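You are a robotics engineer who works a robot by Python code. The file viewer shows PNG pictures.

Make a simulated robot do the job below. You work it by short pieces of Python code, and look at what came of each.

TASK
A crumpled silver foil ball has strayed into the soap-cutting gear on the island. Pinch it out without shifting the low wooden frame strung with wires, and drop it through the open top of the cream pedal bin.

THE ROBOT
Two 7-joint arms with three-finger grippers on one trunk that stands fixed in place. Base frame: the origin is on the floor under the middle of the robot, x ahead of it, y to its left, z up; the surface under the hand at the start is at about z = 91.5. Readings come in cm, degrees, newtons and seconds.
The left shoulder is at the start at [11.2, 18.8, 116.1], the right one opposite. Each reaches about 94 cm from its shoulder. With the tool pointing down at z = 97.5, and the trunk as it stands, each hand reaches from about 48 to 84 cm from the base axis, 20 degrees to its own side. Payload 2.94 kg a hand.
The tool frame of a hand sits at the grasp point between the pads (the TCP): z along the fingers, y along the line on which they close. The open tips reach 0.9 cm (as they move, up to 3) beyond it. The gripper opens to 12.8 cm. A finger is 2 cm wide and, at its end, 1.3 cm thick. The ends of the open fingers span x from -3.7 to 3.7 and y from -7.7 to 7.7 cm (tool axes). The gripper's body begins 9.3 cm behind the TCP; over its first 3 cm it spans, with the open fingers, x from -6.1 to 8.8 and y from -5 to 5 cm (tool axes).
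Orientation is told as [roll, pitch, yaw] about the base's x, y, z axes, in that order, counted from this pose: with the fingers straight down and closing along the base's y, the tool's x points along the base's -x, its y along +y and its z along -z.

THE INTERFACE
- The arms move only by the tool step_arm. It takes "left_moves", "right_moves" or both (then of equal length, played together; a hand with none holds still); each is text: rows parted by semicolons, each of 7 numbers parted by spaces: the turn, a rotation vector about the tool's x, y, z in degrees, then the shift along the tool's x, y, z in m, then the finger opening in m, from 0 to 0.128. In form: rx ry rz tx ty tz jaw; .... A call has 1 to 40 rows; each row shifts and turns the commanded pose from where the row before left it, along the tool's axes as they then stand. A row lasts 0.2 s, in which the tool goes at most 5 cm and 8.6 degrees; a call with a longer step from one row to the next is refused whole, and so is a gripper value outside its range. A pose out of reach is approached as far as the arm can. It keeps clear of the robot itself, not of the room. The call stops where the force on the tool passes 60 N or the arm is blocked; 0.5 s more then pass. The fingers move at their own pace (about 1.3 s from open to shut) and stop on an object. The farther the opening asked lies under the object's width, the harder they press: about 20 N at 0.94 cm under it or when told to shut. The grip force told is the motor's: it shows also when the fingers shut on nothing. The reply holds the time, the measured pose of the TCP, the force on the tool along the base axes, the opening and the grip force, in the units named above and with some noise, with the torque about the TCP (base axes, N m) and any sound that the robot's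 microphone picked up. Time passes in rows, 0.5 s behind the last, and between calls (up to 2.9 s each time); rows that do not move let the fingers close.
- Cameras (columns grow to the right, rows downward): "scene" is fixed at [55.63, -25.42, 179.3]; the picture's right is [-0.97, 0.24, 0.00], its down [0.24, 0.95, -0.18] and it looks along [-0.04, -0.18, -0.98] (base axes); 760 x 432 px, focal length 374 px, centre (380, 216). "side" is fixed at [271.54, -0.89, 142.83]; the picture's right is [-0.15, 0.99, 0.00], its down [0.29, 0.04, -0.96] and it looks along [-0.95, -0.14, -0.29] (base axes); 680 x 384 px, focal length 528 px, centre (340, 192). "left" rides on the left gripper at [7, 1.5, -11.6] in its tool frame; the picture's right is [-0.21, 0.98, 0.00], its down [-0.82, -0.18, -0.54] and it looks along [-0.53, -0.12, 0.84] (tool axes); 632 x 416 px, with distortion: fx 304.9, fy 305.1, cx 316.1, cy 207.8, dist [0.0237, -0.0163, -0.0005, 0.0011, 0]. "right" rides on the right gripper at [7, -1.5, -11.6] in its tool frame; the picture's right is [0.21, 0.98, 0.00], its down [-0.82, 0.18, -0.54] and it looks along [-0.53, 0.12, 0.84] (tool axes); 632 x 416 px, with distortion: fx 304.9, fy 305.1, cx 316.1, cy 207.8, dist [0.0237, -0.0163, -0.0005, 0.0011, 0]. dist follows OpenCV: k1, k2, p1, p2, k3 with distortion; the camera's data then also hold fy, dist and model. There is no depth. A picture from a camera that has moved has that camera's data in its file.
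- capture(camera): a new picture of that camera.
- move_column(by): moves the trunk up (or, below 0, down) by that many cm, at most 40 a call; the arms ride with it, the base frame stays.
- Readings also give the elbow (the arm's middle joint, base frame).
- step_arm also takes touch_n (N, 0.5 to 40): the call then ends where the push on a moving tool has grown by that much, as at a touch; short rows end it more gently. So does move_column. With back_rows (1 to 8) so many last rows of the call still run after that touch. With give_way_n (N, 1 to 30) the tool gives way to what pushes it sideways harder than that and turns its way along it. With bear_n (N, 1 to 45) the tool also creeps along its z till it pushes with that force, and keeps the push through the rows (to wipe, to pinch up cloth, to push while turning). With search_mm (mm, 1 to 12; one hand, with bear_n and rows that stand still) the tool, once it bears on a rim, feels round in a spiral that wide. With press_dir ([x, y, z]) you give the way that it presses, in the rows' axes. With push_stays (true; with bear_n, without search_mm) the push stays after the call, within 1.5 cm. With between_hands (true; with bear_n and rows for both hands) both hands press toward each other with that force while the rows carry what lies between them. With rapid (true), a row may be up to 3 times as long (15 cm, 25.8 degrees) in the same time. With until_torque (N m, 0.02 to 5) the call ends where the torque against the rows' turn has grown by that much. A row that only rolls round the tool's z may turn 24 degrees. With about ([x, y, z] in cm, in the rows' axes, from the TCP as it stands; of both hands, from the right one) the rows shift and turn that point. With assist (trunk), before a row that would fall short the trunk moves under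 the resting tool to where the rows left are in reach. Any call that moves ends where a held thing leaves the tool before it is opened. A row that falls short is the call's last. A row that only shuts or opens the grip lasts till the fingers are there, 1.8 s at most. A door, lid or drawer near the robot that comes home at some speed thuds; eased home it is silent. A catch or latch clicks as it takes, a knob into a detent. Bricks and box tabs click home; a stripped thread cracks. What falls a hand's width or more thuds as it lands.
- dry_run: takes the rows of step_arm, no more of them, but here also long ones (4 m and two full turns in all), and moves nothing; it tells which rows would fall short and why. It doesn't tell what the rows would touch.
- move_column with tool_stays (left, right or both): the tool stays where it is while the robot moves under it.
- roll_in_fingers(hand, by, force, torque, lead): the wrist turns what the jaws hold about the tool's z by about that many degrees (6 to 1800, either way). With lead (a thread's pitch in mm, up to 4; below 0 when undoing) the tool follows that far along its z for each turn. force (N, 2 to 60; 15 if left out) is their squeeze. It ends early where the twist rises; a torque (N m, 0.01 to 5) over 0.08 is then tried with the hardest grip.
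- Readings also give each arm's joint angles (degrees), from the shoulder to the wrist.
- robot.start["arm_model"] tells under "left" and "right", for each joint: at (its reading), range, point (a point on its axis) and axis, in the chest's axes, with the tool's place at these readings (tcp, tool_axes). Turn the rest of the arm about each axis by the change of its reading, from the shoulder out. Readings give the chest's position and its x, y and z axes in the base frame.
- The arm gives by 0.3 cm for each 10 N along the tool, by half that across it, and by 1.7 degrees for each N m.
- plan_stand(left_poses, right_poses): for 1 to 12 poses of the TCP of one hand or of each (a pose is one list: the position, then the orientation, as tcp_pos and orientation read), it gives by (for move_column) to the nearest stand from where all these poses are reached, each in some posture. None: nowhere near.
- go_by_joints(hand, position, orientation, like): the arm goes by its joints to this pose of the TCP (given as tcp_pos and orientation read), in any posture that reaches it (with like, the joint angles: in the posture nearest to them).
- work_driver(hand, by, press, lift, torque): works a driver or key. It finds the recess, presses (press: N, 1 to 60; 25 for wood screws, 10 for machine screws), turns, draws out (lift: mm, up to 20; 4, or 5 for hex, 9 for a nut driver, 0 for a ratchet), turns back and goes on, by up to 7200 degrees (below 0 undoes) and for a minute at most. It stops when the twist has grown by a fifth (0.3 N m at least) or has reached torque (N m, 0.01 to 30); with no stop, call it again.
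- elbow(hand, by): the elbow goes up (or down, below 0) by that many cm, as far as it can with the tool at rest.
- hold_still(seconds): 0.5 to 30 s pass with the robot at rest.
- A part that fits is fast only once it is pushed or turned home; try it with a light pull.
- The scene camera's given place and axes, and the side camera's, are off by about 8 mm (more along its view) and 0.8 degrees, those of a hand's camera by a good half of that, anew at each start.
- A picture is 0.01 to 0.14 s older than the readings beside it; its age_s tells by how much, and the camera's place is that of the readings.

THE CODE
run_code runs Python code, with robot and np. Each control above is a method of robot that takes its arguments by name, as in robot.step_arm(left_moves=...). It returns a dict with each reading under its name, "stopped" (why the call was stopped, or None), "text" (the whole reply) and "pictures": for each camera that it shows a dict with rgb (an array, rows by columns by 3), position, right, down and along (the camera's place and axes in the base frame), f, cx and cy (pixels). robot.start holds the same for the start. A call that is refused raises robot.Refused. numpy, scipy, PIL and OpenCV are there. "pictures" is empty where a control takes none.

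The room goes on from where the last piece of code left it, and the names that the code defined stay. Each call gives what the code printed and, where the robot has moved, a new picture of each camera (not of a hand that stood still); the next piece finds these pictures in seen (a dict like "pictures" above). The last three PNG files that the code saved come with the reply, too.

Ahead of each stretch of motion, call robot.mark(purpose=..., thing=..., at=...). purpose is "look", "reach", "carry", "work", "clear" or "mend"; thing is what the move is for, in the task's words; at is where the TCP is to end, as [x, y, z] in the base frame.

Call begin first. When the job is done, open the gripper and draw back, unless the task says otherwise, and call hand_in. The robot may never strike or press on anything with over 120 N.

Request:
begin()

```text
The code runs in /workdir/runs/start0.
clock: 0.0
left_tcp_pos: [41.01, -5.2, 114.96]
left_orientation: [0.0, 0.0, 0.0]
left_ft_force: [0.2, 0.7, 0.1]
left_ft_torque: [0.03, 0.0, 0.02]
left_width: 12.79
left_finger_force: 0.0
left_joint angles: [127.6, 42.0, -47.9, 111.8, -67.2, 113.6, -74.4]
left_elbow: [46.16, 24.93, 124.29]
right_tcp_pos: [37.49, -46.53, 121.42]
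right_orientation: [-0.1, 0.0, 0.0]
right_ft_force: [0.4, 0.6, 0.5]
right_ft_torque: [-0.02, 0.0, 0.02]
right_width: 12.79
right_finger_force: 0.1
right_joint angles: [70.0, 143.8, -31.7, 101.4, 134.7, -96.7, 2.1]
right_elbow: [4.08, -45.56, 138.93]
trunk travel left (down, up): [-35.9, 18.8]
chest position: [6.44, 0.09, 115.29]
chest axes: [[0.8524, 0.0, -0.5228], [0.0, 1.0, 0.0], [0.5228, 0.0, 0.8524]]
at 0 s; pictures: scene, right, left, side
```

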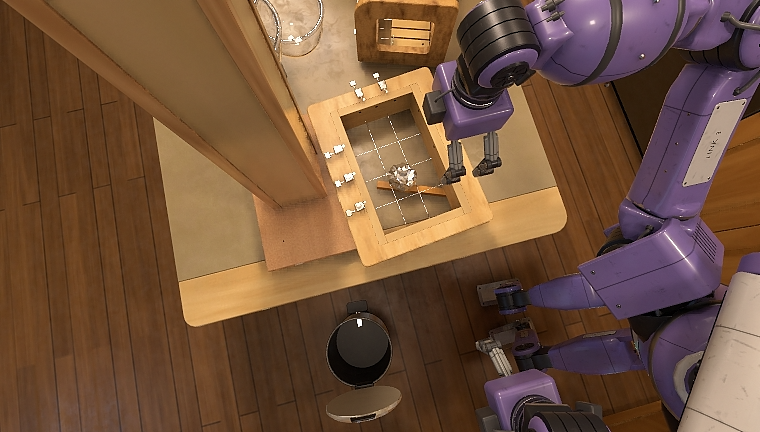

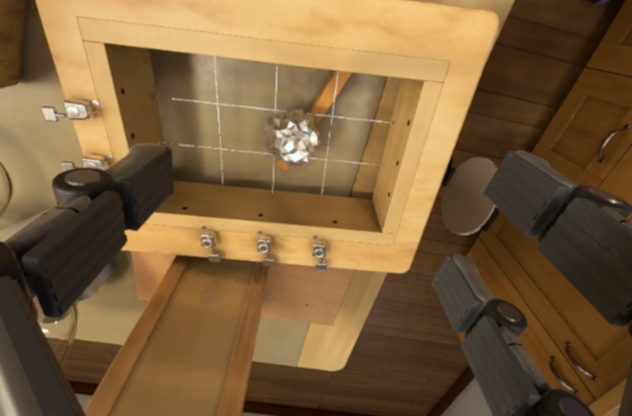

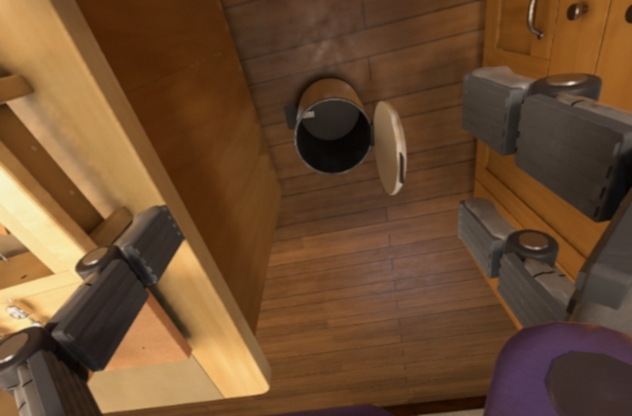

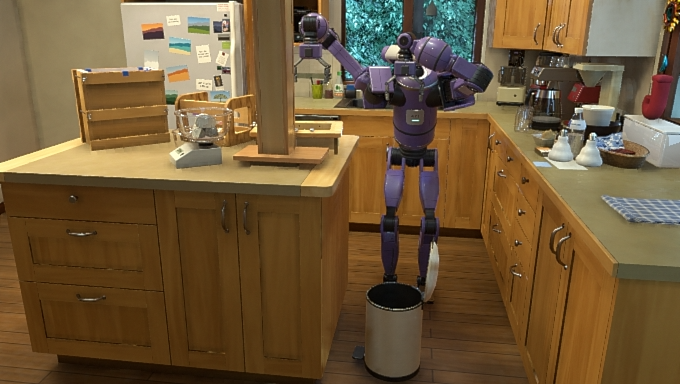

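```python
from PIL import Image
import cv2
S=robot.start
print(S.keys())
P=S['pictures']
for k,p in P.items():
    print(k,{a:b for a,b in p.items() if a!='rgb'})
def crop(p,box,s,name):
    im=Image.fromarray(p['rgb']).crop(box)
    im=im.resize((im.width*s,im.height*s),Image.BICUBIC); im.save(name)
crop(P['scene'],(290,50,510,280),5,'a.png')
crop(P['right'],(60,0,480,290),3,'b.png')
crop(P['side'],(200,60,400,200),6,'c.png')
print(S['arm_model'])
```

```text
dict_keys(['stopped', 'text', 'clock', 'left_tcp_pos', 'left_orientation', 'left_ft_force', 'left_ft_torque', 'left_width', 'left_finger_force', 'left_joint angles', 'left_elbow', 'right_tcp_pos', 'right_orientation', 'right_ft_force', 'right_ft_torque', 'right_width', 'right_finger_force', 'right_joint angles', 'right_elbow', 'trunk travel left (down, up)', 'chest position', 'chest axes', 'pictures', 'arm_model'])
scene {'position': array([ 55.63, -25.42, 179.3 ]), 'right': array([-0.9704,  0.2417,  0.    ]), 'down': array([ 0.2375,  0.9536, -0.1848]), 'along': array([-0.0447, -0.1794, -0.9828]), 'f': 373.8, 'cx': 380.0, 'cy': 216.0, 'age_s': 0.114}
right {'position': array([ 30.42, -47.96, 133.07]), 'right': array([-2.134e-01,  9.769e-01, -4.000e-04]), 'down': array([0.8223, 0.1799, 0.5398]), 'along': array([ 0.5275,  0.1149, -0.8417]), 'f': 304.9, 'cx': 316.1, 'cy': 207.8, 'fy': 305.1, 'dist': array([ 0.0237, -0.0163, -0.0005,  0.0011,  0.    ]), 'model': 'radial', 'age_s': 0.106}
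left {'position': array([ 34.01,  -3.83, 126.48]), 'right': array([ 2.145e-01,  9.768e-01, -6.000e-04]), 'down': array([ 0.8221, -0.1802,  0.5402]), 'along': array([ 0.5275, -0.1163, -0.8416]), 'f': 304.9, 'cx': 316.1, 'cy': 207.8, 'fy': 305.1, 'dist': array([ 0.0237, -0.0163, -0.0005,  0.0011,  0.    ]), 'model': 'radial', 'age_s': 0.092}
side {'position': array([271.54,  -0.89, 142.83]), 'right': array([-0.1471,  0.9891,  0.    ]), 'down': array([ 0.2897,  0.0431, -0.9561]), 'along': array([-0.9457, -0.1406, -0.2929]), 'f': 527.5, 'cx': 340.0, 'cy': 192.0, 'age_s': 0.109}
{'left': {'at': [127.64, 42.03, -47.85, 111.82, -67.15, 113.56, -74.42], 'range': [[-66.0, 170.0], [-23.0, 147.0], [-147.0, 147.0], [2.0, 144.0], [-164.0, 164.0], [-115.0, 115.0], [-172.0, 172.0]], 'point': [[2.0, 12.56, 0.0], [3.71, 18.83, 3.32], [11.55, 21.42, 10.46], [29.35, 24.8, 28.64], [26.75, 15.0, 33.39], [17.19, -5.17, 38.25], [20.06, -5.17, 33.56]], 'axis': [[0.0, -0.9553, -0.2955], [-0.6107, -0.234, 0.7565], [-0.7186, -0.2376, -0.6536], [0.676, -0.4591, -0.5763], [0.4186, 0.883, -0.2124], [0.8213, -0.2683, 0.5034], [-0.5226, 0.0001, 0.8526]], 'slides': [False, False, False, False, False, False, False], 'tcp': [29.62, -5.17, 17.96], 'tool_axes': [[-0.8526, -0.0003, -0.5226], [-0.0002, 1.0, -0.0002], [0.5226, -0.0001, -0.8526]]}, 'right': {'at': [69.99, 143.78, -31.69, 101.44, 134.67, -96.7, 2.13], 'range': [[-66.0, 170.0], [-23.0, 147.0], [-147.0, 147.0], [2.0, 144.0], [-164.0, 164.0], [-115.0, 115.0], [-172.0, 172.0]], 'point': [[2.0, -12.56, 0.0], [4.03, -19.44, 1.35], [-2.09, -27.16, 6.07], [-14.21, -45.5, 19.33], [-7.06, -47.33, 27.75], [10.87, -46.49, 41.88], [13.75, -46.49, 37.19]], 'axis': [[0.0, -0.9553, 0.2955], [-0.3422, -0.2777, -0.8976], [-0.5601, -0.7068, 0.4322], [-0.4622, 0.6995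, 0.545], [0.785, 0.0368, 0.6185], [0.0316, -0.9993, 0.0194], [0.5229, -0.0001, -0.8524]], 'slides': [False, False, False, False, False, False, False], 'tcp': [23.32, -46.49, 21.6], 'tool_axes': [[-0.8524, 0.0001, -0.5229], [0.0001, 1.0, 0.0], [0.5229, -0.0001, -0.8524]]}}
at 0 s; pictures: a.png, b.png, c.png
```

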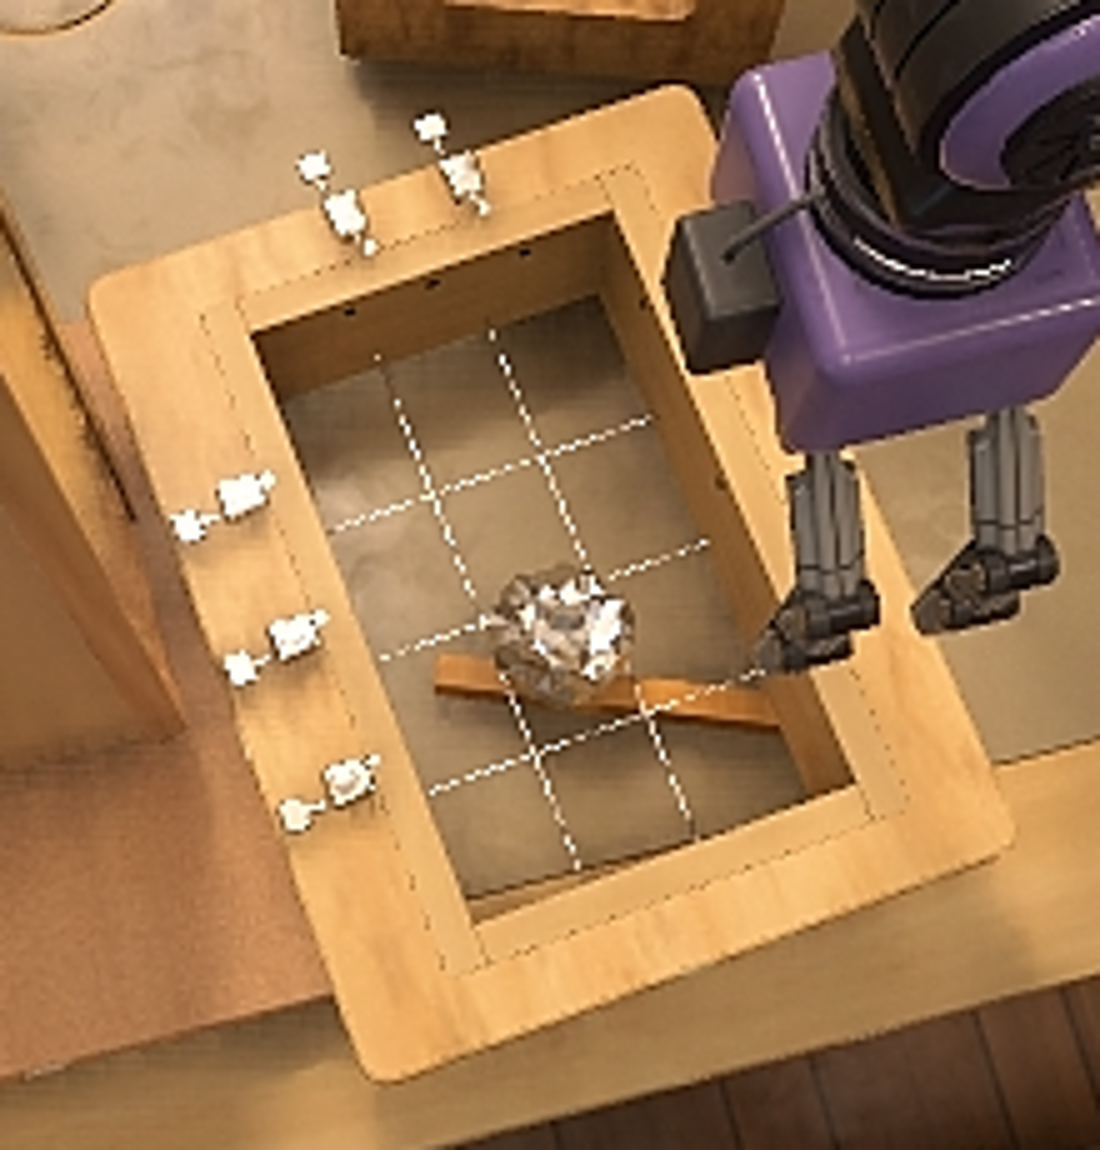

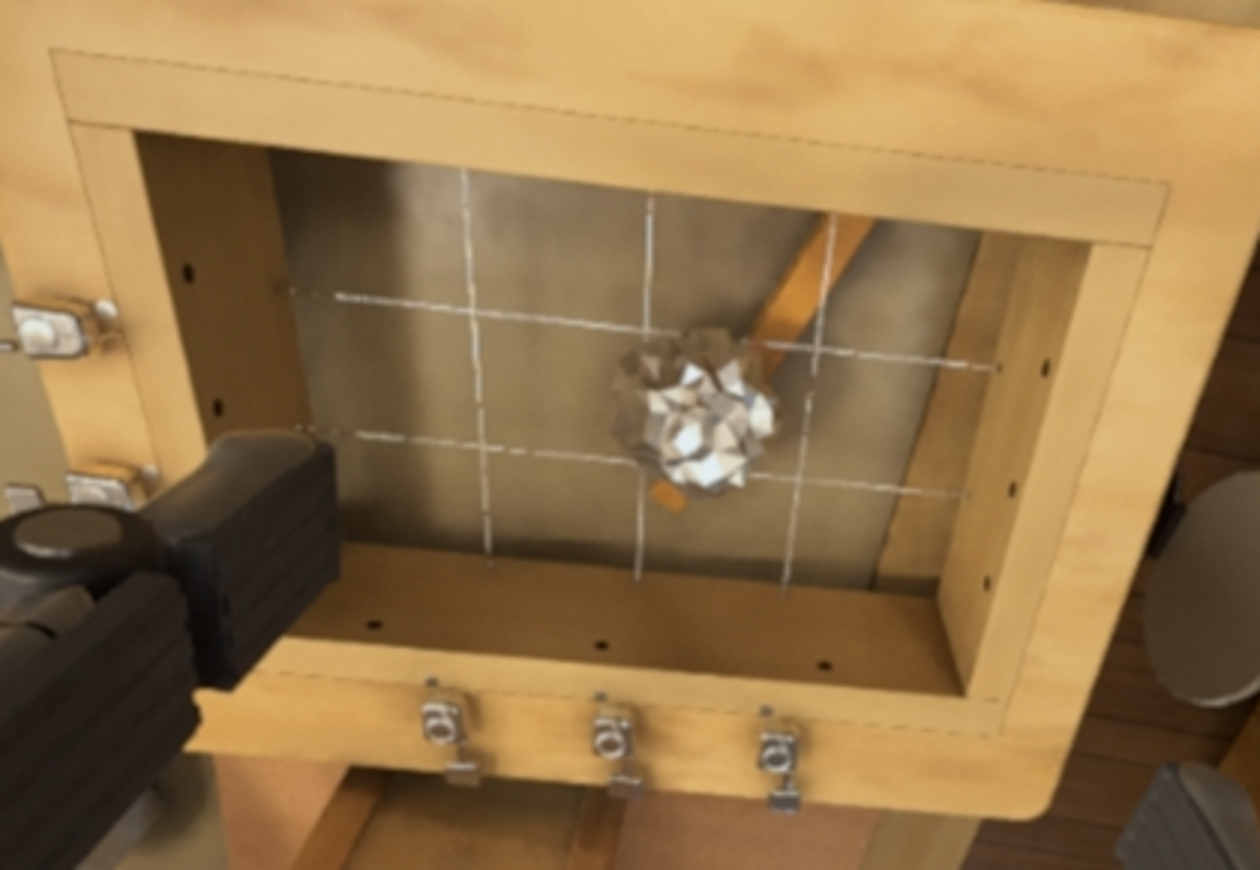

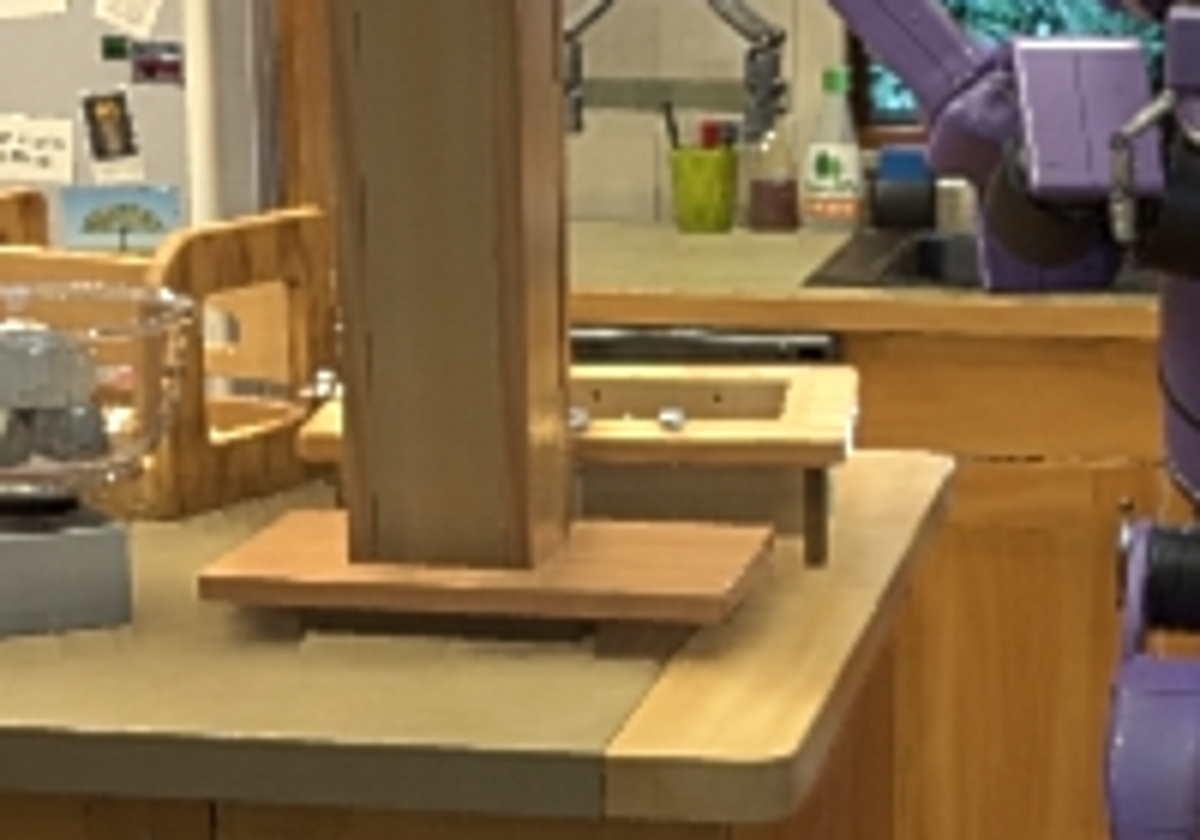

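```python
def ray(p,u,v):
    if 'dist' in p:
        K=np.array([[p['f'],0,p['cx']],[0,p['fy'],p['cy']],[0,0,1]])
        x,y=cv2.undistortPoints(np.array([[[u,v]]],float),K,np.array(p['dist']))[0,0]
    else:
        x=(u-p['cx'])/p['f']; y=(v-p['cy'])/p['f']
    d=x*p['right']+y*p['down']+p['along']
    return np.array(p['position']),d/np.linalg.norm(d)
def tri(*obs):
    A=np.zeros((3,3));b=np.zeros(3);R=[]
    for p,u,v in obs:
        o,d=ray(p,u,v);M=np.eye(3)-np.outer(d,d);A+=M;b+=M@o;R.append((o,M))
    x=np.linalg.solve(A,b)
    return x.round(2),[round(float(np.linalg.norm(M@(x-o))),2) for o,M in R]
def onz(p,u,v,z):
    o,d=ray(p,u,v);return (o+d*(z-o[2])/d[2]).round(2)
def proj(p,X):
    X=np.atleast_2d(np.array(X,float))-p['position']
    c=np.stack([X@p['right'],X@p['down'],X@p['along']],1)
    if 'dist' in p:
        K=np.array([[p['f'],0,p['cx']],[0,p['fy'],p['cy']],[0,0,1]])
        return cv2.projectPoints(c,np.zeros(3),np.zeros(3),K,np.array(p['dist']))[0][:,0]
    return np.stack([p['cx']+p['f']*c[:,0]/c[:,2],p['cy']+p['f']*c[:,1]/c[:,2]],1)
sc=lambda x,y:(P['scene'],290+x/5,50+y/5)
rt=lambda x,y:(P['right'],60+x/3,y/3)
pairs={'ball':((563,636),(695,410)),
'in_near_-y':((610,208),(133,130)),
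'in_near_+y':((855,785),(1090,242)),
'in_far_+y':((474,922),(965,695)),
'wire x1':((541,457),(473,312)),
'wire x2':((434,494),(483,447)),
'wire x3':((647,711),(817,349)),
'wire x4':((536,752),(799,479)),
'stick end':((437,675),(668,503)),
'peg1':((242,495),(441,722)),
'peg2':((294,636),(611,737)),
'peg3':((347,781),(777,752)),
'out far +y':((375,1085),(1050,822)),
}
for k,(a,b) in pairs.items(): print(k,tri(sc(*a),rt(*b)))
crop(P['scene'],(300,280,440,432),6,'a.png')
crop(P['left'],(260,50,440,220),5,'b.png')
crop(P['side'],(330,220,470,384),6,'c.png')
```

```text
ball (array([ 44.37, -48.31,  95.11]), [0.17, 0.17])
in_near_-y (array([ 37.52, -67.31,  99.  ]), [0.36, 0.36])
in_near_+y (array([ 34.3 , -37.  , 101.32]), [0.66, 0.66])
in_far_+y (array([ 51.84, -35.16, 102.09]), [0.41, 0.41])
wire x1 (array([ 42.89, -58.17,  92.81]), [0.02, 0.02])
wire x2 (array([ 48.52, -57.23,  93.8 ]), [0.03, 0.03])
wire x3 (array([ 41.17, -43.91,  94.15]), [0.42, 0.42])
wire x4 (array([ 46.84, -43.25,  94.54]), [0.3, 0.3])
stick end (array([ 50.39, -48.77,  92.04]), [0.12, 0.12])
peg1 (array([ 57.33, -56.14, 102.5 ]), [0.2, 0.2])
peg2 (array([ 56.56, -49.16, 102.68]), [0.0, 0.0])
peg3 (array([ 55.75, -42.24, 102.95]), [0.19, 0.19])
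out far +y (array([ 57.34, -29.5 , 102.96]), [0.5, 0.5])
at 0 s; pictures: a.png, b.png, c.png
```

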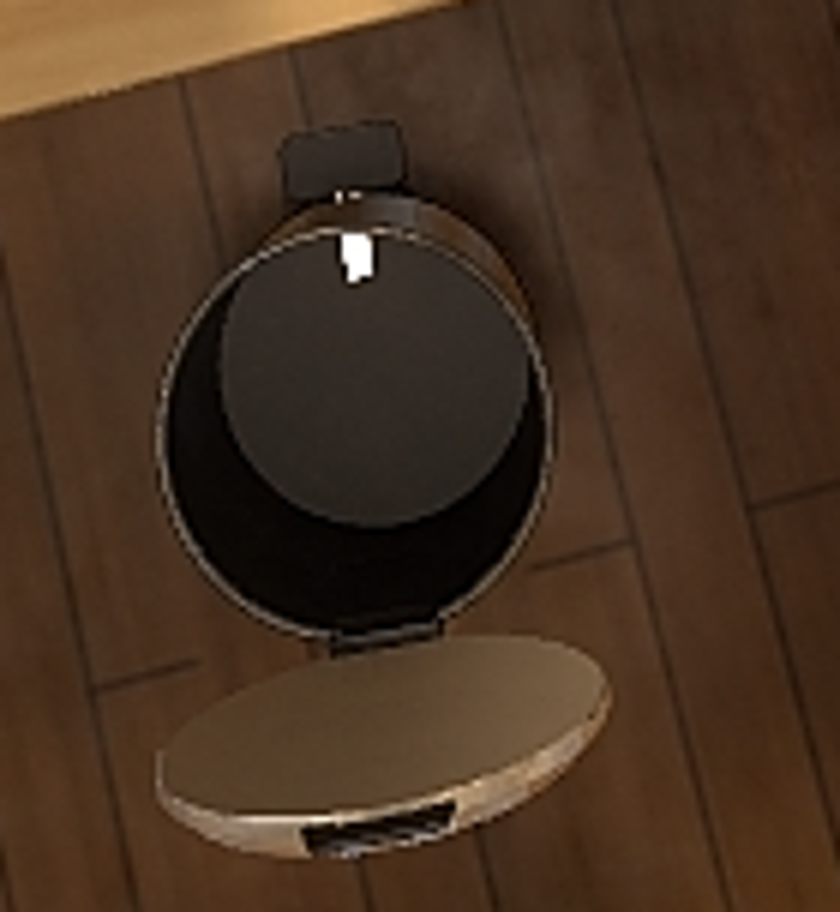

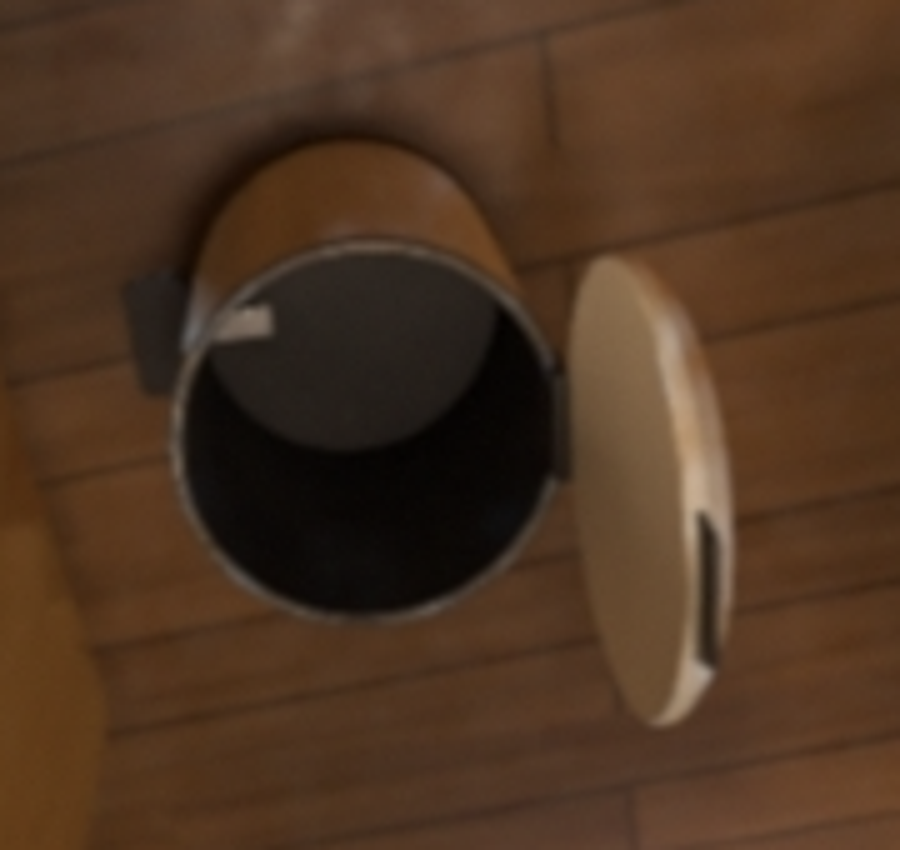

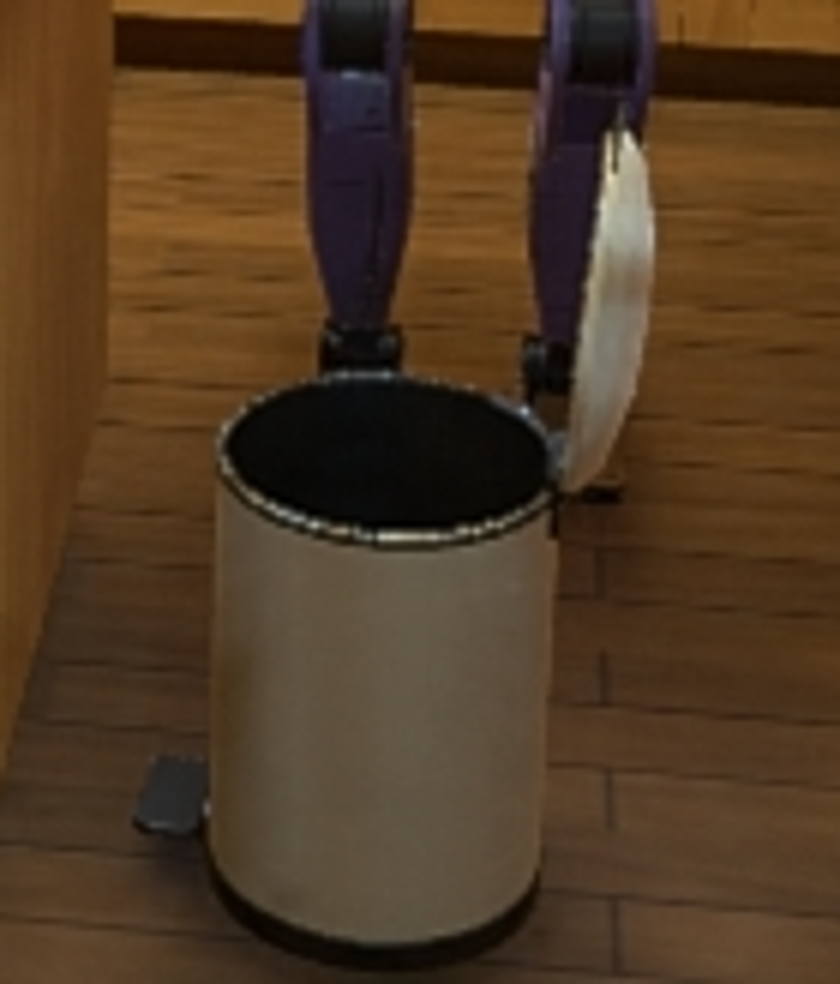

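```python
print('bin',tri((P['scene'],300+356/6,280+433/6),(P['left'],260+368/5,50+432/5),(P['side'],330+387/6,220+456/6)))
print('lid top',tri((P['scene'],300+380/6,280+830/6),(P['left'],260+708/5,50+590/5),(P['side'],330+620/6,220+135/6)))
from scipy.optimize import least_squares
from scipy.spatial.transform import Rotation as Rot
def adj(p,d):
    q=dict(p);R=Rot.from_rotvec(np.radians(d[3:6])).as_matrix()
    q['position']=p['position']+d[:3]
    for k in('right','down','along'):q[k]=R@p[k]
    return q
names=[k for k in pairs]
grp={'in_near_-y':0,'in_near_+y':0,'in_far_+y':0,'wire x1':1,'wire x2':1,'wire x3':1,'wire x4':1,'peg1':2,'peg2':2,'peg3':2}
def res(v):
    a=adj(P['scene'],v[:6]);b=adj(P['right'],v[6:12]);zs=v[12:15];X=v[15:].reshape(-1,3)
    r=list(v[:3]/0.6)+list(v[3:6]/0.5)+list(v[6:9]/0.3)+list(v[9:12]/0.3)
    for k,x in zip(names,X):
        s=1.5 if k in('ball','out far +y','stick end') else 0.5
        r+=list((proj(a,x)[0]-np.array(sc(*pairs[k][0])[1:]))/s)+list((proj(b,x)[0]-np.array(rt(*pairs[k][1])[1:]))/s)
        if k in grp:r.append((x[2]-zs[grp[k]])/0.05)
    return r
v0=np.r_[np.zeros(12),101,94,102,np.array([tri(sc(*a),rt(*b))[0] for a,b in pairs.values()]).ravel()]
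o=least_squares(res,v0);print(o.cost,o.x[:15].round(2))
print(np.sqrt(np.diag(np.linalg.inv(o.jac.T@o.jac)))[:18].round(2))
for k,x in zip(names,o.x[15:].reshape(-1,3)):print(k,x.round(2))
crop(P['right'],(240,90,350,190),9,'a.png')
crop(P['left'],(0,40,300,416),3,'b.png')
crop(P['scene'],(420,0,760,432),3,'c.png')
```

```text
bin (array([68.01, -5.78, 34.46]), [1.83, 0.9, 1.85])
lid top (array([69.15,  8.91, 60.69]), [1.37, 0.51, 1.56])
5.040999027329514 [-7.5000e-01 -6.0000e-02  4.2000e-01 -2.1000e-01  5.8000e-01 -3.1000e-01
  1.9000e-01  2.0000e-02 -1.0000e-01 -1.1000e-01  1.3000e-01  4.0000e-02
  1.0351e+02  9.7190e+01  1.0457e+02]
[0.48 0.47 0.55 0.3  0.34 0.29 0.29 0.28 0.29 0.28 0.28 0.26 0.58 0.67
 0.56 0.41 0.37 0.94]
ball [ 43.15 -48.16  98.31]
in_near_-y [ 36.7  -65.11 103.5 ]
in_near_+y [ 33.65 -37.44 103.5 ]
in_far_+y [ 50.57 -35.59 103.52]
wire x1 [ 41.63 -57.09  97.18]
wire x2 [ 47.01 -56.47  97.19]
wire x3 [ 40.15 -43.99  97.19]
wire x4 [ 45.57 -43.4   97.19]
stick end [ 48.88 -48.64  95.04]
peg1 [ 55.6  -55.73 104.56]
peg2 [ 54.91 -49.1  104.57]
peg3 [ 54.24 -42.47 104.57]
out far +y [ 55.98 -30.04 104.09]
at 0 s; pictures: a.png, b.png, c.png
```

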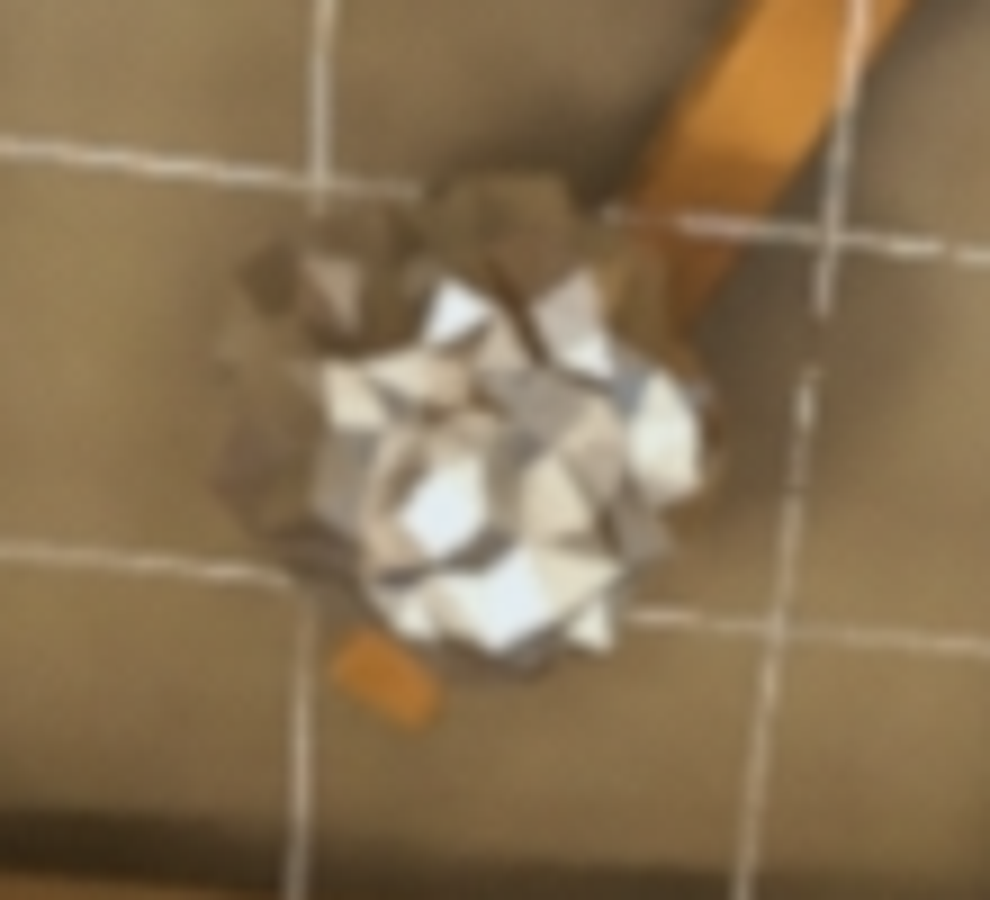

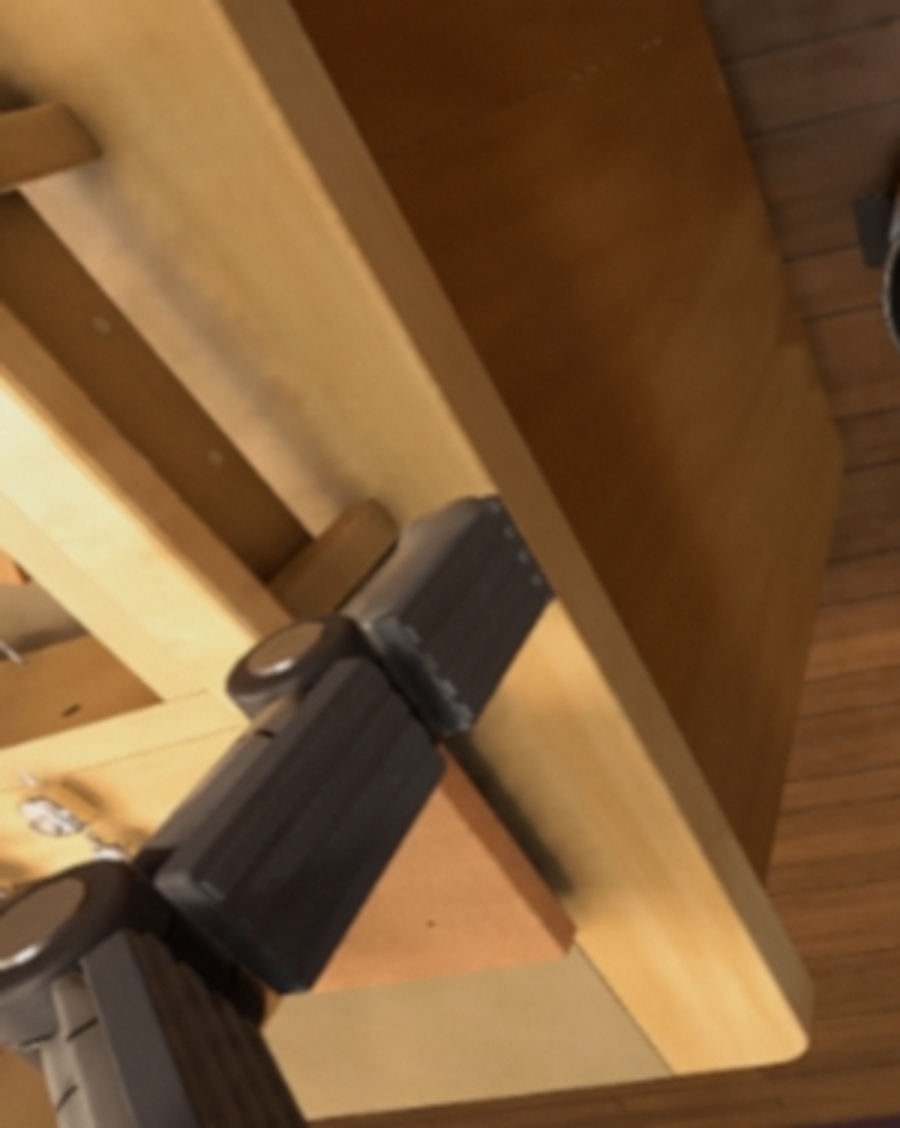

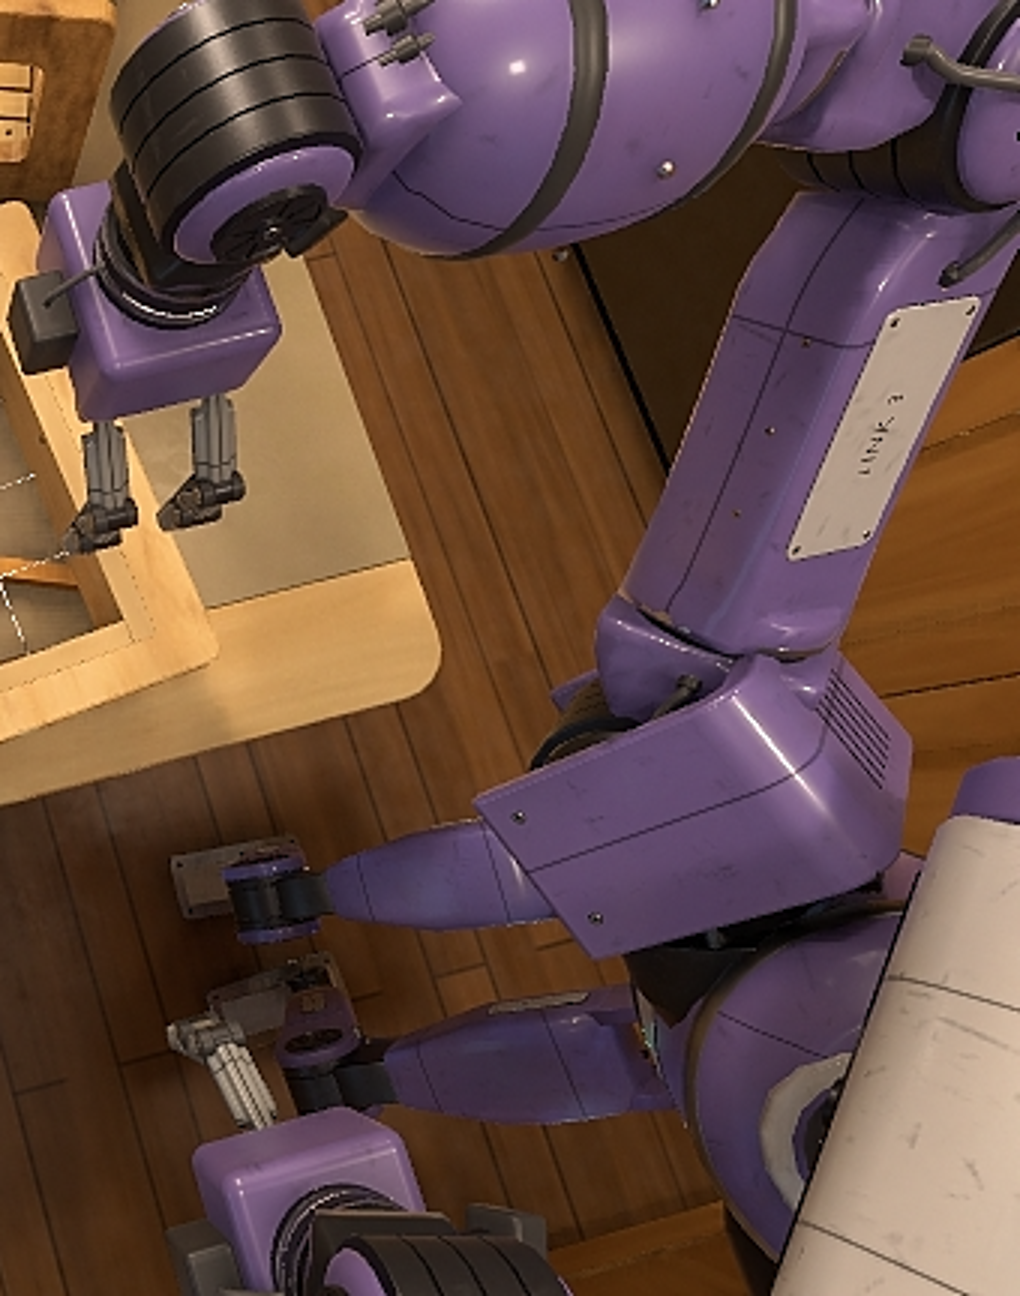

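```python
R0=np.diag([-1.,1,-1])
def RM(rpy): return Rot.from_euler('xyz',rpy,degrees=True).as_matrix()@R0
def rows_from(poses,jaws):
    out=[]
    for (p0,r0),(p1,r1),j in zip(poses[:-1],poses[1:],jaws):
        rv=np.degrees(Rot.from_matrix(r0.T@r1).as_rotvec()); t=r0.T@(np.array(p1)-np.array(p0))/100
        out.append(' '.join(f'{x:.4f}' for x in rv)+' '+' '.join(f'{x:.5f}' for x in t)+f' {j:.4f}')
    return '; '.join(out)
def line(p0,o0,p1,o1,n,ease=True):
    s=np.linspace(0,1,n+1)
    if ease: s=0.5-0.5*np.cos(np.pi*s)
    r0,r1=RM(o0),RM(o1);rv=Rot.from_matrix(r1@r0.T).as_rotvec()
    return [(np.array(p0)+(np.array(p1)-np.array(p0))*a,Rot.from_rotvec(rv*a).as_matrix()@r0) for a in s]
pre=[43.3,-48.3,109.5]
ps=line(S['right_tcp_pos'],S['right_orientation'],pre,[0,0,6.3],8)
rw=rows_from(ps,[0.09]*8)
d=robot.dry_run(right_moves=rw+'; 0 0 0 0 0 0.1 0.09');print(d)
for z,pt in((56,0),(52,-10),(48,-20),(45,-30)):
    print(z,pt,robot.plan_stand(right_poses=[[67.5,-6,z,0,pt,6]]))
A=adj(P['scene'],o.x[:6])
for uv in((179,282),(556,186),(195,326),(560,232)):print(uv,onz(A,*uv,91.5),onz(P['scene'],*uv,91.5))
for uv in((275,208),(327,196),(268,271)):print(uv,onz(A,*uv,95.5))
```

```text
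{'stopped': None, 'text': 'every row is in reach', 'every row is in reach': '', 'pictures': {}}
56 0 {'stopped': None, 'text': 'by: -10.0', 'by': -10.0, 'pictures': {}}
52 -10 {'stopped': None, 'text': 'by: -20.0', 'by': -20.0, 'pictures': {}}
48 -20 {'stopped': None, 'text': 'by: -20.0', 'by': -20.0, 'pictures': {}}
45 -30 {'stopped': None, 'text': 'by: -20.0', 'by': -20.0, 'pictures': {}}
(179, 282) [ 98.81 -38.24  91.5 ] [100.51 -37.61  91.5 ]
(556, 186) [  6.18 -38.58  91.5 ] [  8.4  -38.31  91.5 ]
(195, 326) [ 96.77 -27.59  91.5 ] [ 98.42 -26.98  91.5 ]
(560, 232) [  9.06 -27.55  91.5 ] [ 11.16 -27.39  91.5 ]
(275, 208) [ 73.05 -48.9   95.5 ]
(327, 196) [ 60.85 -48.74  95.5 ]
(268, 271) [ 77.36 -35.19  95.5 ]
at 0 s; pictures: scene, side
```

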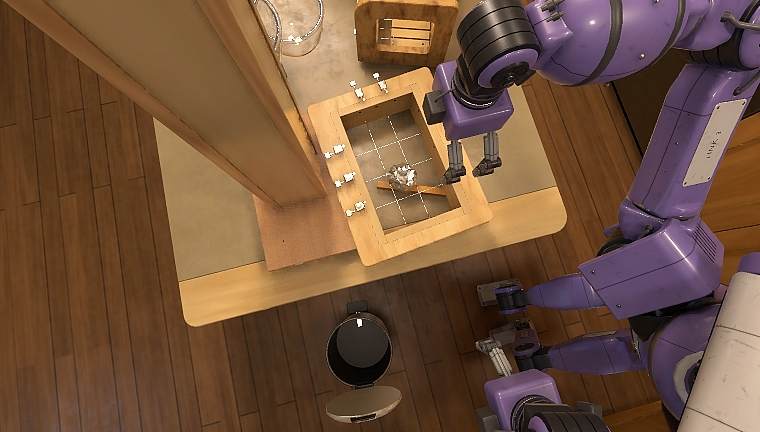

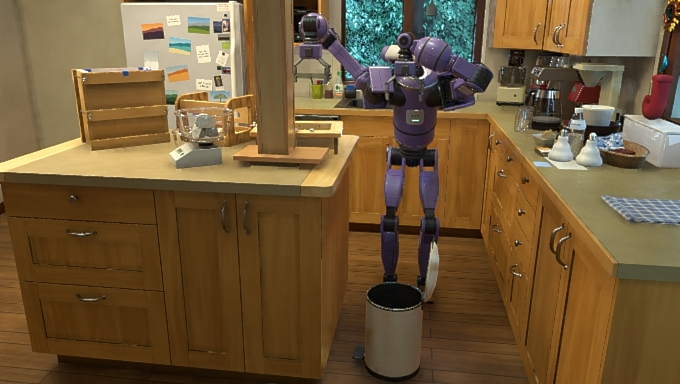

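```python
robot.mark(purpose="reach",thing="crumpled silver foil ball",at=[43.3,-48.3,100.5])
jaws=[0.12,0.11,0.10,0.09,0.09,0.09,0.09,0.09]
r1=robot.step_arm(right_moves=rows_from(ps,jaws));print(r1['text'])
c1=robot.capture(camera='right')['pictures']['right']
print({a:b for a,b in c1.items() if a!='rgb'})
crop(c1,(0,0,632,416),2,'a.png')
```

```text
clock: 2.1
left_tcp_pos: [40.99, -5.18, 114.98]
left_orientation: [0.0, 0.0, 0.0]
left_ft_force: [-0.5, -0.5, 0.5]
left_ft_torque: [-0.04, 0.03, -0.03]
left_width: 12.79
left_finger_force: 0.0
left_joint angles: [127.6, 42.0, -47.9, 111.9, -67.2, 113.5, -74.4]
left_elbow: [46.21, 24.97, 124.42]
right_tcp_pos: [43.45, -48.31, 109.48]
right_orientation: [0.1, -0.1, 6.2]
right_ft_force: [-0.8, 0.0, 0.8]
right_ft_torque: [0.01, 0.0, -0.01]
right_width: 9.05
right_finger_force: 0.1
right_joint angles: [71.7, 129.8, -40.2, 104.8, 121.8, -86.7, 1.9]
right_elbow: [9.71, -50.42, 133.4]
right joints allow a turn about the tool's z of: [180.0, -20.0]
trunk travel left (down, up): [-35.9, 18.8]
chest position: [6.42, 0.11, 115.33]
chest axes: [[0.8527, -0.0001, -0.5224], [0.0, 1.0, -0.0002], [0.5224, 0.0001, 0.8527]]
{'position': array([ 36.5 , -50.61, 121.04]), 'right': array([-3.193e-01,  9.477e-01,  1.000e-04]), 'down': array([0.797 , 0.2684, 0.541 ]), 'along': array([ 0.5127,  0.1729, -0.841 ]), 'f': 304.9, 'cx': 316.1, 'cy': 207.8, 'fy': 305.1, 'dist': array([ 0.0237, -0.0163, -0.0005,  0.0011,  0.    ]), 'model': 'radial', 'age_s': 0.104}
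at 2 s; pictures: scene, right, side, a.png
```

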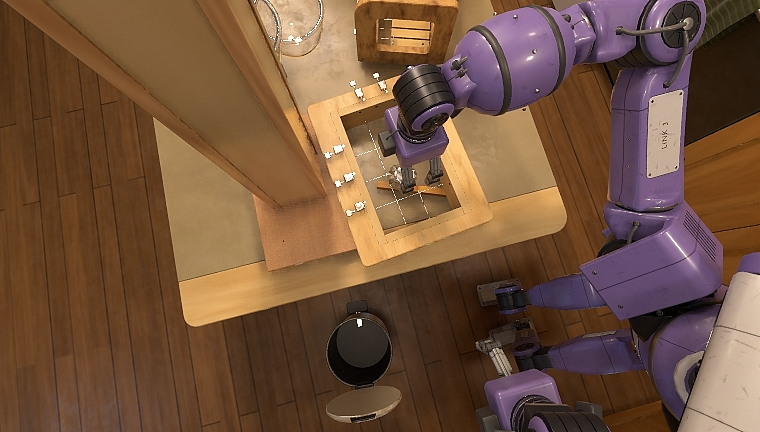

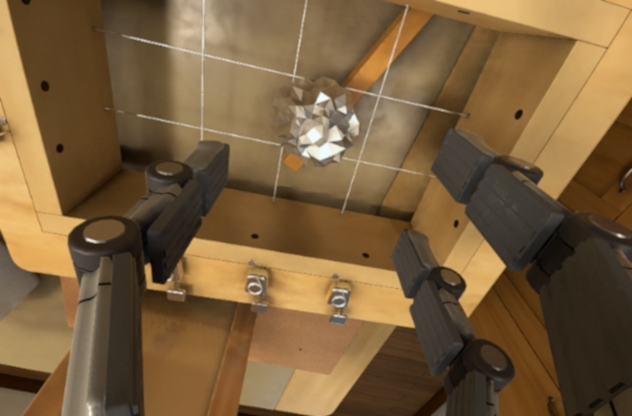

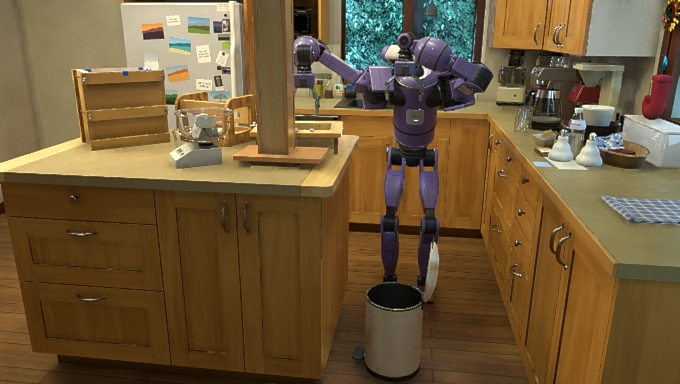

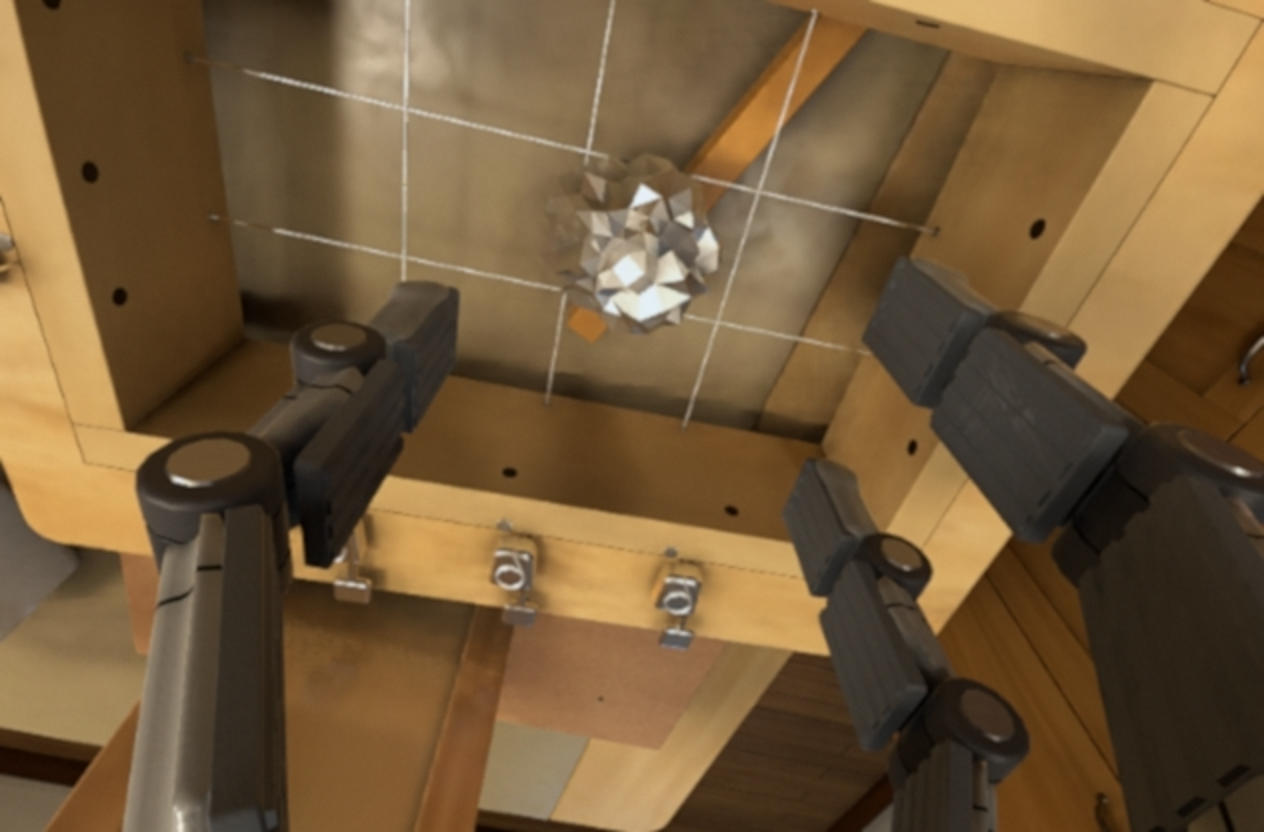

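```python
h=lambda x,y:(x/2,y/2)
s5=lambda x,y:(290+x/5,50+y/5)
r3=lambda x,y:(60+x/3,y/3)
l3=lambda x,y:(x/3,40+y/3)
d6=lambda x,y:(200+x/6,60+y/6)
OB={
'in_near_-y':dict(sc=s5(610,208),r0=r3(133,130)),
'in_near_+y':dict(sc=s5(855,785),r0=r3(1090,242),r1=h(1152,80)),
'in_far_+y':dict(sc=s5(474,922),r0=r3(965,695),l=l3(161,701)),
'in_far_-y':dict(sc=s5(249,331),r1=h(126,430)),
'w1':dict(sc=s5(541,457),r0=r3(473,312),r1=h(406,108)),
'w2':dict(sc=s5(434,494),r0=r3(483,447),r1=h(404,256)),
'w3':dict(sc=s5(647,711),r0=r3(817,349),r1=h(759,192)),
'w4':dict(sc=s5(536,752),r0=r3(799,479),r1=h(717,323)),
'w5':dict(r0=r3(293,291),r1=h(189,57)),
'w6':dict(r0=r3(996,368),r1=h(936,231)),
'w7':dict(r0=r3(786,594),r1=h(685,427)),
'w8':dict(r0=r3(638,580),r1=h(547,403)),
'peg2':dict(sc=s5(294,636),r0=r3(611,739),r1=h(511,574)),
'peg3':dict(sc=s5(347,781),r0=r3(777,754),r1=h(679,598),l=l3(45,817)),
'h1':dict(sc=s5(433,284),r0=r3(188,273),r1=h(90,172)),
'h2':dict(sc=s5(350,312),r0=r3(218,408),r1=h(120,297)),
'h3':dict(r0=r3(1046,368),r1=h(1037,228)),
'h4':dict(r0=r3(987,583),r1=h(912,447)),
'h5':dict(r0=r3(601,645),r1=h(509,472)),
'h6':dict(r0=r3(825,665),r1=h(731,510),l=l3(71,710)),
'seam':dict(r0=r3(1151,247),r1=h(1214,96)),
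'dot':dict(sc=(283.5,241.3),r1=h(600,699),l=l3(431,924)),
'boardc':dict(sc=(268,271),r0=(333,325),r1=h(660,748),l=l3(570,952),sd=d6(722,598)),
'cjoin':dict(sc=(179,282),r0=(297,367),r1=h(551,819),l=l3(675,1073),sd=d6(608,757)),
'stick':dict(sc=s5(437,675),r0=r3(666,504),r1=h(580,334)),
'ball':dict(sc=s5(563,636),r0=r3(695,410),r1=h(631,243)),
'bin':dict(sc=(300+356/6,280+433/6),l=(260+368/5,50+432/5),sd=(330+387/6,220+456/6)),
'lid':dict(sc=(300+380/6,280+830/6),l=(260+708/5,50+590/5),sd=(330+620/6,220+135/6)),
}
G={k:(0 if k.startswith('in_') or k=='seam' else 1 if k[0]=='w' else 2 if k[0]=='h' else None) for k in OB}
def adjh(p,d):
    B=np.stack([p['right'],p['down'],p['along']],1)
    return adj(p,np.r_[B@d[:3],B@d[3:]])
def cams(v):
    return dict(sc=adj(P['scene'],v[:6]),r0=adjh(P['right'],v[6:12]),r1=adj(adjh(c1,v[6:12]),v[24:30]),l=adjh(P['left'],v[12:18]),sd=adj(P['side'],v[18:24]))
sig=np.r_[[.6]*3,[.5]*3,[.3]*3,[.3]*3,[.3]*3,[.3]*3,[.6]*3,[.5]*3,[.07]*3,[.07]*3]
def res(v):
    C=cams(v);r=list(v[:30]/sig);zs=v[30:33];X=v[33:].reshape(-1,3)
    for (k,ob),x in zip(OB.items(),X):
        s={'ball':1.0,'lid':2,'stick':1.5}.get(k,0.6)
        for c,uv in ob.items(): r+=list((proj(C[c],x)[0]-uv)/s)
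        if G[k] is not None:r.append((x[2]-zs[G[k]])/0.08)
        if k=='cjoin':r.append((x[2]-91.5)/0.4)
    return r
C0=cams(np.zeros(30))
v0=np.r_[np.zeros(30),103,97,101,np.array([tri(*[(C0[c],*uv) for c,uv in ob.items()])[0] for ob in OB.values()]).ravel()]
o2=least_squares(res,v0,loss='soft_l1');print(o2.cost,o2.x[:30].reshape(5,6).round(2),o2.x[30:33])
sd=np.sqrt(np.diag(np.linalg.inv(o2.jac.T@o2.jac)));print(sd[30:33])
XX=dict(zip(OB,o2.x[33:].reshape(-1,3)))
for (k,x),e in zip(XX.items(),sd[33:].reshape(-1,3)):print(k,x.round(2),e.round(2))
C=cams(o2.x)
def tooltip(cam,r,u,v,y):
    Rt=RM(r['right_orientation']);o_,d=ray(cam,u,v);o_=Rt.T@(o_-r['right_tcp_pos']);d=Rt.T@d
    return (o_+d*(y-o_[1])/d[1]).round(2)
for cam in(c1,C['r1']):
  print([tooltip(cam,r1,*h(*uv),y) for uv,y in(((459,290),-4.52),((456,365),-4.52),((900,260),4.52),((864,338),4.52),((808,461),4.52),((783,513),4.52))])
crop(c1,(255,60,385,185),8,'a.png')
```

```text
184.47770801824112 [[-0.14  0.32  1.01 -0.54  0.67 -0.21]
 [-0.23 -0.    0.39  0.54 -0.55 -0.13]
 [ 0.13 -0.16  0.11  0.06  0.16 -0.01]
 [ 0.05  0.01  0.28  0.23  0.16 -0.54]
 [-0.03  0.07  0.02  0.06 -0.01 -0.06]] [102.50597547  95.96416555 101.15030063]
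[0.30661408 0.34334208 0.31016685]
in_near_-y [ 36.74 -66.15 102.49] [0.32 0.41 0.32]
in_near_+y [ 33.66 -37.72 102.52] [0.28 0.32 0.31]
in_far_+y [ 50.95 -35.91 102.54] [0.29 0.31 0.3 ]
in_far_-y [ 54.12 -64.27 102.5 ] [0.35 0.41 0.31]
w1 [ 41.75 -57.94  95.96] [0.31 0.37 0.35]
w2 [ 47.29 -57.33  95.96] [0.32 0.37 0.35]
w3 [ 40.32 -44.52  95.96] [0.29 0.34 0.35]
w4 [ 45.89 -43.93  95.96] [0.3  0.33 0.35]
w5 [ 42.54 -65.33  95.99] [0.33 0.42 0.35]
w6 [ 39.5  -37.24  95.97] [0.29 0.34 0.35]
w7 [ 51.48 -43.28  95.95] [0.33 0.34 0.35]
w8 [ 52.28 -50.01  95.96] [0.33 0.35 0.35]
peg2 [ 55.41 -49.65 103.78] [0.33 0.33 0.33]
peg3 [ 54.7  -42.88 103.64] [0.29 0.32 0.3 ]
h1 [ 45.48 -65.35 101.14] [0.32 0.42 0.32]
h2 [ 49.52 -64.9  101.16] [0.34 0.41 0.32]
h3 [ 37.87 -37.12 101.16] [0.28 0.33 0.32]
h4 [ 46.41 -36.22 101.16] [0.28 0.33 0.32]
h5 [ 52.66 -50.82 101.15] [0.32 0.34 0.32]
h6 [ 51.66 -41.53 101.13] [0.29 0.32 0.3 ]
seam [ 33.43 -35.86 102.48] [0.28 0.33 0.31]
dot [ 73.19 -41.02  96.39] [0.37 0.35 0.34]
boardc [ 77.81 -35.17  96.08] [0.39 0.34 0.35]
cjoin [ 99.39 -38.3   92.01] [0.5  0.39 0.39]
stick [ 49.3  -49.38  93.82] [0.43 0.36 0.74]
ball [ 43.39 -48.74  97.22] [0.32 0.34 0.54]
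bin [66.9  -5.16 34.78] [0.45 0.49 0.69]
lid [68.26  9.49 61.01] [0.56 0.55 0.89]
[array([ 0.82, -4.52,  2.79]), array([-1.47, -4.52,  3.07]), array([4.4 , 4.52, 0.36]), array([2.67, 4.52, 0.34]), array([-0.62,  4.52,  0.26]), array([-2.35,  4.52,  0.29])]
[array([ 1.25, -4.52,  1.84]), array([-0.8 , -4.52,  2.06]), array([4.11, 4.52, 1.24]), array([2.31, 4.52, 1.24]), array([-1.14,  4.52,  1.21]), array([-2.95,  4.52,  1.27])]
at 2 s; pictures: a.png
```

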